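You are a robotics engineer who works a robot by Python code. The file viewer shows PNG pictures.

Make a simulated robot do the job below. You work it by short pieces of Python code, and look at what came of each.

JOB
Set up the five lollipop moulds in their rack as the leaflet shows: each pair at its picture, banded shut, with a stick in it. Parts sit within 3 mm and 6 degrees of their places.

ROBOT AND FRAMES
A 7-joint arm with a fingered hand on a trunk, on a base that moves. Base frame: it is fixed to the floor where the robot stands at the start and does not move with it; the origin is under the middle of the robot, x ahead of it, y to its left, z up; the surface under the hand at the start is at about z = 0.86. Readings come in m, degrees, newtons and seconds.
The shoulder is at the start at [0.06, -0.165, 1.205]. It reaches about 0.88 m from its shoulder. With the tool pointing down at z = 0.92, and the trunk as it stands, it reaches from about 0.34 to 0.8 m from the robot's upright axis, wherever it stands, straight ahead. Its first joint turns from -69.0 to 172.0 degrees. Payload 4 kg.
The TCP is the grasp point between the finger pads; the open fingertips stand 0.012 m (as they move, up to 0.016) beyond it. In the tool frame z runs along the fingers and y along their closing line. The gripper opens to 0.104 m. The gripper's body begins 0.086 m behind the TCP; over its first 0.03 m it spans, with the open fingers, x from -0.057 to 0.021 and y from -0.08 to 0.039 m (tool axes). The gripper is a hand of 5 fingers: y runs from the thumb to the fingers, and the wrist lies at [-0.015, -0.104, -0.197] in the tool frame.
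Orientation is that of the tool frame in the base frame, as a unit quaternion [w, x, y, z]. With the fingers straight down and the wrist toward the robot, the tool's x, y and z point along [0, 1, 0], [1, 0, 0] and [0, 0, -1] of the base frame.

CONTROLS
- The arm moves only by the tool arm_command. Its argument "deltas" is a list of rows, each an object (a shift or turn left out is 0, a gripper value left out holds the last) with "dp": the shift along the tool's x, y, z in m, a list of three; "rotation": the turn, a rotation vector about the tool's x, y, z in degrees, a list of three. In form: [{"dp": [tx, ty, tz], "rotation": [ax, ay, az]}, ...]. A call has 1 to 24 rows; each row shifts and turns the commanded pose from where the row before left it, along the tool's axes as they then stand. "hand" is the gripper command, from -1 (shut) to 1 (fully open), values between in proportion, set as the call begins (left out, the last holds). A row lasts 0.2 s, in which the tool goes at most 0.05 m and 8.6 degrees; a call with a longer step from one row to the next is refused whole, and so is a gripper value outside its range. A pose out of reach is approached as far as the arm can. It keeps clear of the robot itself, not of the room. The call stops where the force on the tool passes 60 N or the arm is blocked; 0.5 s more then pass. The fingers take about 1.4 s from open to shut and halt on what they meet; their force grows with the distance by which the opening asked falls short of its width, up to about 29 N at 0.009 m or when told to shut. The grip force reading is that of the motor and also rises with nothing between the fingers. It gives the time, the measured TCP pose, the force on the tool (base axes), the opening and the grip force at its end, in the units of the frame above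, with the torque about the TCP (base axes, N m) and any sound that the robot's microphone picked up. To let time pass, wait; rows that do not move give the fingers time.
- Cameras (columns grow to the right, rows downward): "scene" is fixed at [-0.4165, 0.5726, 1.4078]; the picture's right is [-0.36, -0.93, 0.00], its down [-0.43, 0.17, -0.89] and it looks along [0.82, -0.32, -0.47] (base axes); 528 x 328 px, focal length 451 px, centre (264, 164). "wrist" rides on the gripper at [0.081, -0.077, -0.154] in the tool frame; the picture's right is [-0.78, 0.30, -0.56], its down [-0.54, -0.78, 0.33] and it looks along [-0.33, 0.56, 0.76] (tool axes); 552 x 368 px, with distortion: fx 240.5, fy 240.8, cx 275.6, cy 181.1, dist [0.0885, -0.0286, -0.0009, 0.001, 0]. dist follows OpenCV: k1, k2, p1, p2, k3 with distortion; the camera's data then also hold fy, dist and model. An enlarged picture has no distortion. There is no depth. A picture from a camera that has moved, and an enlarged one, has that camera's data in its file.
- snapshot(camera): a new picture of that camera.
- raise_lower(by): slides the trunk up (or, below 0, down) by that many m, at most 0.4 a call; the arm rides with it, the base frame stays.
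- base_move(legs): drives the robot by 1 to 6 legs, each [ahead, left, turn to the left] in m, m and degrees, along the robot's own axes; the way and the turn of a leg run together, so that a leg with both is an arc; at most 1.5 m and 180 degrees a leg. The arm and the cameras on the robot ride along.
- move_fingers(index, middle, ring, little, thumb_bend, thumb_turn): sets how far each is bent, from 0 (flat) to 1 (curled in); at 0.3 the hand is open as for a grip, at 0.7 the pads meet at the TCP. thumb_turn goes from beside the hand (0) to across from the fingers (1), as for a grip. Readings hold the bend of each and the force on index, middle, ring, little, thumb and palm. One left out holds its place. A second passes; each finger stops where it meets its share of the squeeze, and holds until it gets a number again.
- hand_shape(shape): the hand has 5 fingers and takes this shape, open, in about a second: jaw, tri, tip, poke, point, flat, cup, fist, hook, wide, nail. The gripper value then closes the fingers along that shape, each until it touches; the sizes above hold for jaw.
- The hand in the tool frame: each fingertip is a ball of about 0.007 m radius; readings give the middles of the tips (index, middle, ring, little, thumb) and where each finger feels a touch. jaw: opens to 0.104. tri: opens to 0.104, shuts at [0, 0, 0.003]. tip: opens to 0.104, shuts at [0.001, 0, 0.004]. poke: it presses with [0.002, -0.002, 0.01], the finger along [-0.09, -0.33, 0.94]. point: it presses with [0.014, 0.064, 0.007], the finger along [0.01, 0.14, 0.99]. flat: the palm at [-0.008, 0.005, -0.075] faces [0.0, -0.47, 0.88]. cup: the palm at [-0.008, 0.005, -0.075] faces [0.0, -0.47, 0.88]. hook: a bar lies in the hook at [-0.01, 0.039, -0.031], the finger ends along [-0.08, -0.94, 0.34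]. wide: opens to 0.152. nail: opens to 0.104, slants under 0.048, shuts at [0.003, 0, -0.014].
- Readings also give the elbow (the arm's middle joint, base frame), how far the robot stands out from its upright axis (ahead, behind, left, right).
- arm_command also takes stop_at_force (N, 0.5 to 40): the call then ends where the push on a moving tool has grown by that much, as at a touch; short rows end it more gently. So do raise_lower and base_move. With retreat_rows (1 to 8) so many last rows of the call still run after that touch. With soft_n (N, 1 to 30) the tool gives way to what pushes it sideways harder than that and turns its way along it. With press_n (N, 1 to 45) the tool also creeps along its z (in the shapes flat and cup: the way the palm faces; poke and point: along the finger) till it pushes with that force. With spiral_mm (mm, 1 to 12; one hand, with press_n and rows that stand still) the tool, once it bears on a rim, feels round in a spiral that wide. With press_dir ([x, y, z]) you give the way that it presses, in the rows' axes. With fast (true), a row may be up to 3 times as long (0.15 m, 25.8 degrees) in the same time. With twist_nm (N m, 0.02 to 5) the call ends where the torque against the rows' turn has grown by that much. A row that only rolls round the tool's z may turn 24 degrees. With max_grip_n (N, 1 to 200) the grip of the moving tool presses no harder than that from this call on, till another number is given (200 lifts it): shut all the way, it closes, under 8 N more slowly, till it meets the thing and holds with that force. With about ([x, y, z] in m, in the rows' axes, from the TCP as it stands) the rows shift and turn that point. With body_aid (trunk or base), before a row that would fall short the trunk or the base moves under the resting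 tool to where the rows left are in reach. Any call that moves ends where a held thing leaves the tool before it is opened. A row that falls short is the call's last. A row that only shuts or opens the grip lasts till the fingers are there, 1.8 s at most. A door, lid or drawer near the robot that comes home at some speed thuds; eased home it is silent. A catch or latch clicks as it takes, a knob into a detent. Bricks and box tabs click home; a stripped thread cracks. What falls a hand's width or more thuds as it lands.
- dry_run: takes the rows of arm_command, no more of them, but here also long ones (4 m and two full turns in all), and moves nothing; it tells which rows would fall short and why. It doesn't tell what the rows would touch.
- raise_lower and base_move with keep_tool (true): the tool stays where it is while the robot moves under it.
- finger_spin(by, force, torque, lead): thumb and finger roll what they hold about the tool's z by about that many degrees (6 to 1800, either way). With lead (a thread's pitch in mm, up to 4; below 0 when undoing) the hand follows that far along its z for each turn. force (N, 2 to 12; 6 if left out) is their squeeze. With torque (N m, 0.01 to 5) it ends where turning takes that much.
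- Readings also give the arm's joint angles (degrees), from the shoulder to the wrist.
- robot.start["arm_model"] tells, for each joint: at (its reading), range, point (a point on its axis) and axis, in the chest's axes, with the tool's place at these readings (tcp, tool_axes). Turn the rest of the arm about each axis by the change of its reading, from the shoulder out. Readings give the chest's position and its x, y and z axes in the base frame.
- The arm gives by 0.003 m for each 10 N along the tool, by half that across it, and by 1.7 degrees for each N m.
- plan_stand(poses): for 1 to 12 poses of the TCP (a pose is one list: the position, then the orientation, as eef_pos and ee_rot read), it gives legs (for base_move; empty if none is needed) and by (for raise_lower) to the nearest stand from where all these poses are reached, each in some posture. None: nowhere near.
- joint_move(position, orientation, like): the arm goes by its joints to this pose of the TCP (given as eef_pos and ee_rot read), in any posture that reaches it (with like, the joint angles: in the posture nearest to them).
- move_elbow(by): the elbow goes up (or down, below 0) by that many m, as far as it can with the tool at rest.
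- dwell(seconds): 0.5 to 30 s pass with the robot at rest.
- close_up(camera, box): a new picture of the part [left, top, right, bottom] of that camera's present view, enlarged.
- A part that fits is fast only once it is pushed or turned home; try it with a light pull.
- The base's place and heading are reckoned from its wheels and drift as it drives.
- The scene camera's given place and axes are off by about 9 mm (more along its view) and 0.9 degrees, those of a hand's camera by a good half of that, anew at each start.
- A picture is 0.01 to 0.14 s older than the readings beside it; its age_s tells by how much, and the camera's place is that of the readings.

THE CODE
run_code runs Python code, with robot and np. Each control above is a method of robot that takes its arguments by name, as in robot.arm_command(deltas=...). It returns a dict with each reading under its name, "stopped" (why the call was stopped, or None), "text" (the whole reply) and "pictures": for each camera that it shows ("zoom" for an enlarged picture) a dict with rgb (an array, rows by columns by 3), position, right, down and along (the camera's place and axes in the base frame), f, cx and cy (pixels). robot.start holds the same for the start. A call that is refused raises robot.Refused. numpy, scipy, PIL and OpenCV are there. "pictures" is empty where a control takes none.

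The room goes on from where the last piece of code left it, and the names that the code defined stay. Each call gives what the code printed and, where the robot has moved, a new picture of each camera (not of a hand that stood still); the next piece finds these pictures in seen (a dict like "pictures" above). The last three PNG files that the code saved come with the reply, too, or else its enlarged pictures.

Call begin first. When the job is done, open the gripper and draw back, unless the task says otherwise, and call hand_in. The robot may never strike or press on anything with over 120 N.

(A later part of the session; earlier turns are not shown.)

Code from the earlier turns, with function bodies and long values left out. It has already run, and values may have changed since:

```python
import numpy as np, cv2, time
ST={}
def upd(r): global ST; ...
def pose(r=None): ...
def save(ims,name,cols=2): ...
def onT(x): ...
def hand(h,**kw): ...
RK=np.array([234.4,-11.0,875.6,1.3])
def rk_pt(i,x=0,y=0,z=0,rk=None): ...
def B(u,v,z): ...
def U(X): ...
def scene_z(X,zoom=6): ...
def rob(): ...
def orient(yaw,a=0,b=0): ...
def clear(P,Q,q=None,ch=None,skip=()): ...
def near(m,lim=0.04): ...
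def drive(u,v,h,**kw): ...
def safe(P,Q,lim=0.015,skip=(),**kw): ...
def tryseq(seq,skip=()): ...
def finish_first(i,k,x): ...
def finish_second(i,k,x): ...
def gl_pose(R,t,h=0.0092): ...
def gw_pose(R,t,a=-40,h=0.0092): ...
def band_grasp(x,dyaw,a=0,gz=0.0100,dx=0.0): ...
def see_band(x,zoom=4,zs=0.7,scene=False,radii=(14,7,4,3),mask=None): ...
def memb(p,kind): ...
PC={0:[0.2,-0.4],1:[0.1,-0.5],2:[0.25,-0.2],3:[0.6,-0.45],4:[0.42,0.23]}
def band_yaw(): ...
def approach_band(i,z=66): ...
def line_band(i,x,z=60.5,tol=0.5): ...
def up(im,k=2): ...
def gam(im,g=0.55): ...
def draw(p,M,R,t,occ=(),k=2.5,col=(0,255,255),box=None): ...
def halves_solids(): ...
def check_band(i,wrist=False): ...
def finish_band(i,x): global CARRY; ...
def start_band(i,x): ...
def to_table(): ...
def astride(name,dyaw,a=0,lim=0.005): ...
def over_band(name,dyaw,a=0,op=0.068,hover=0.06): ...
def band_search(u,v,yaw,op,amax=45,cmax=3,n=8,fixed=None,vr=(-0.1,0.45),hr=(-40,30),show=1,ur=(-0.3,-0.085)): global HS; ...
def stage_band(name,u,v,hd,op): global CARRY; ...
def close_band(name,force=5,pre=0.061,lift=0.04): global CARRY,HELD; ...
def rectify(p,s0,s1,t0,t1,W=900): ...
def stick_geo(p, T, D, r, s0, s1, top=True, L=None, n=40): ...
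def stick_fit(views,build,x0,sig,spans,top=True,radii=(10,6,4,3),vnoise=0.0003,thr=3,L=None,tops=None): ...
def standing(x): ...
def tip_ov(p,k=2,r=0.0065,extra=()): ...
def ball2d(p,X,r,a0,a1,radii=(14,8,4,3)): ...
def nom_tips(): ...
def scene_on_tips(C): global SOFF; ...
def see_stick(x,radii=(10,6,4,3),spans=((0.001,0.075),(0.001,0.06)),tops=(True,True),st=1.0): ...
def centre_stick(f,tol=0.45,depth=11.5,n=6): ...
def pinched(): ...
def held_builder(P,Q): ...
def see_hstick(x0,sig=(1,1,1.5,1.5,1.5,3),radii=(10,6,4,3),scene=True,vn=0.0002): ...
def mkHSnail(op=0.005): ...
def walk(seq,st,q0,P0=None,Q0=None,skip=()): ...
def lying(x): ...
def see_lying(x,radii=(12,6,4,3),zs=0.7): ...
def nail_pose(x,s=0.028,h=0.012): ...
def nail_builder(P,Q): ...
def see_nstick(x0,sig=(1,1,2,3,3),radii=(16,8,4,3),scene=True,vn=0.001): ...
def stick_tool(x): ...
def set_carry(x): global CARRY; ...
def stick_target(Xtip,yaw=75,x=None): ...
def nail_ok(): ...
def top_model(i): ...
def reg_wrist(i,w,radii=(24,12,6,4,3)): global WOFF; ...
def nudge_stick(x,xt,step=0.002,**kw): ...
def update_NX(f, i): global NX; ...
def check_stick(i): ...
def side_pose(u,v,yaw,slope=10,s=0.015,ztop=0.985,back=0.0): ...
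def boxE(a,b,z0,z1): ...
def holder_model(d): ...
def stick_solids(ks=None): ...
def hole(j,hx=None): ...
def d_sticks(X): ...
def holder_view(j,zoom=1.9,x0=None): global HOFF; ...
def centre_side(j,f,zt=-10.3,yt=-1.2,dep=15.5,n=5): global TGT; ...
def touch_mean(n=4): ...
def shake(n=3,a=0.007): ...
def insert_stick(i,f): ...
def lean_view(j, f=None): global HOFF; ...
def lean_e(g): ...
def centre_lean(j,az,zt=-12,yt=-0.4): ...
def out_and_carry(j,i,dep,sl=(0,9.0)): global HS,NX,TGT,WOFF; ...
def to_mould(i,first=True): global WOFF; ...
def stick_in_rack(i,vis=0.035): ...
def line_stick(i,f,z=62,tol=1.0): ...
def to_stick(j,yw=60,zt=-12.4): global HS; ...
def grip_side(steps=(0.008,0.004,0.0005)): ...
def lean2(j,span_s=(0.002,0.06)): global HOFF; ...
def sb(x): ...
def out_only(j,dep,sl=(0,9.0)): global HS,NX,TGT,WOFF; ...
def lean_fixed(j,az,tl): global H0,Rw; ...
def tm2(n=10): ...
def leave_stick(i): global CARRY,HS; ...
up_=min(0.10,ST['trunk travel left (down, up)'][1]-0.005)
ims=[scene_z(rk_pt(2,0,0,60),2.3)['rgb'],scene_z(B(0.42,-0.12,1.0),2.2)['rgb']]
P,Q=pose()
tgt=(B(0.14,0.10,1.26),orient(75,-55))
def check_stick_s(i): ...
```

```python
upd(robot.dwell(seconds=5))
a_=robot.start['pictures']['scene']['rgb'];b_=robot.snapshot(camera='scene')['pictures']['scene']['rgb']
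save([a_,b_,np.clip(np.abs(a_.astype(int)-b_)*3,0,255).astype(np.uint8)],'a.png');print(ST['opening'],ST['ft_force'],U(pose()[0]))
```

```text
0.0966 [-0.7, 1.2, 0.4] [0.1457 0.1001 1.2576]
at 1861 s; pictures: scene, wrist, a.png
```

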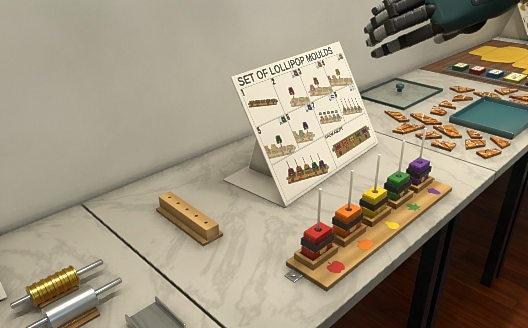

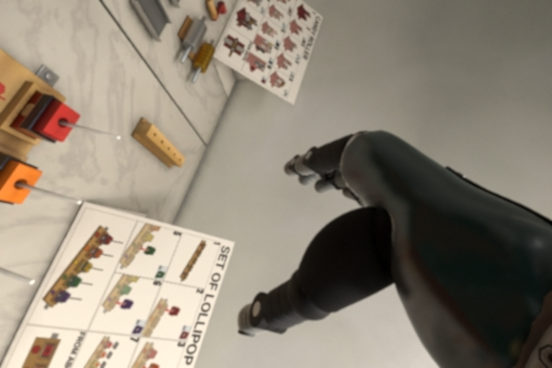

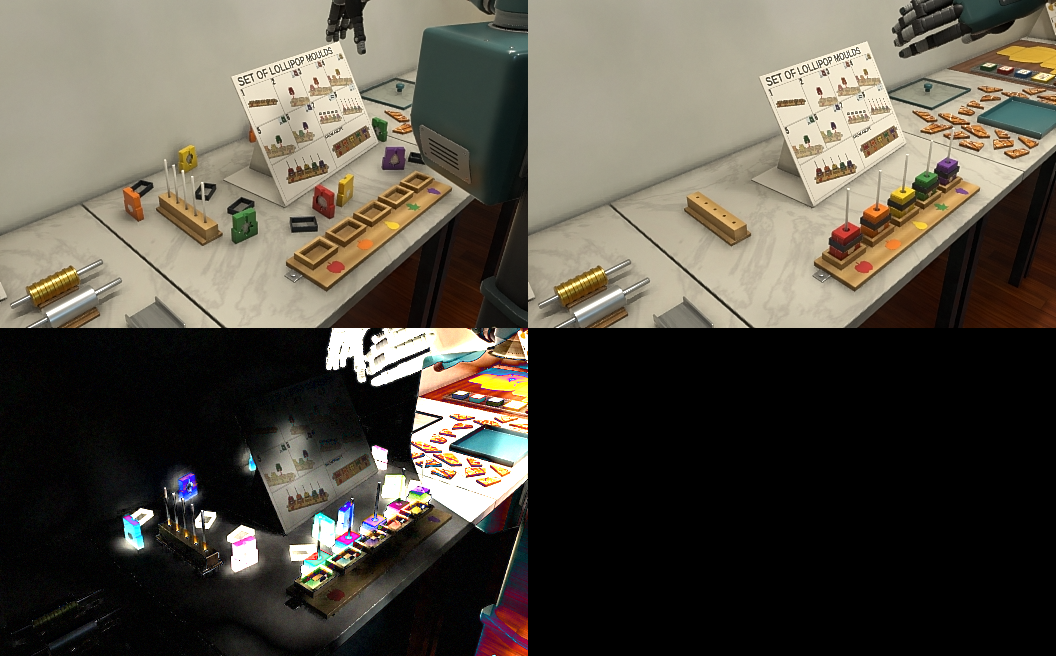

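Request:
hand_in()

```text
Handed in.
```

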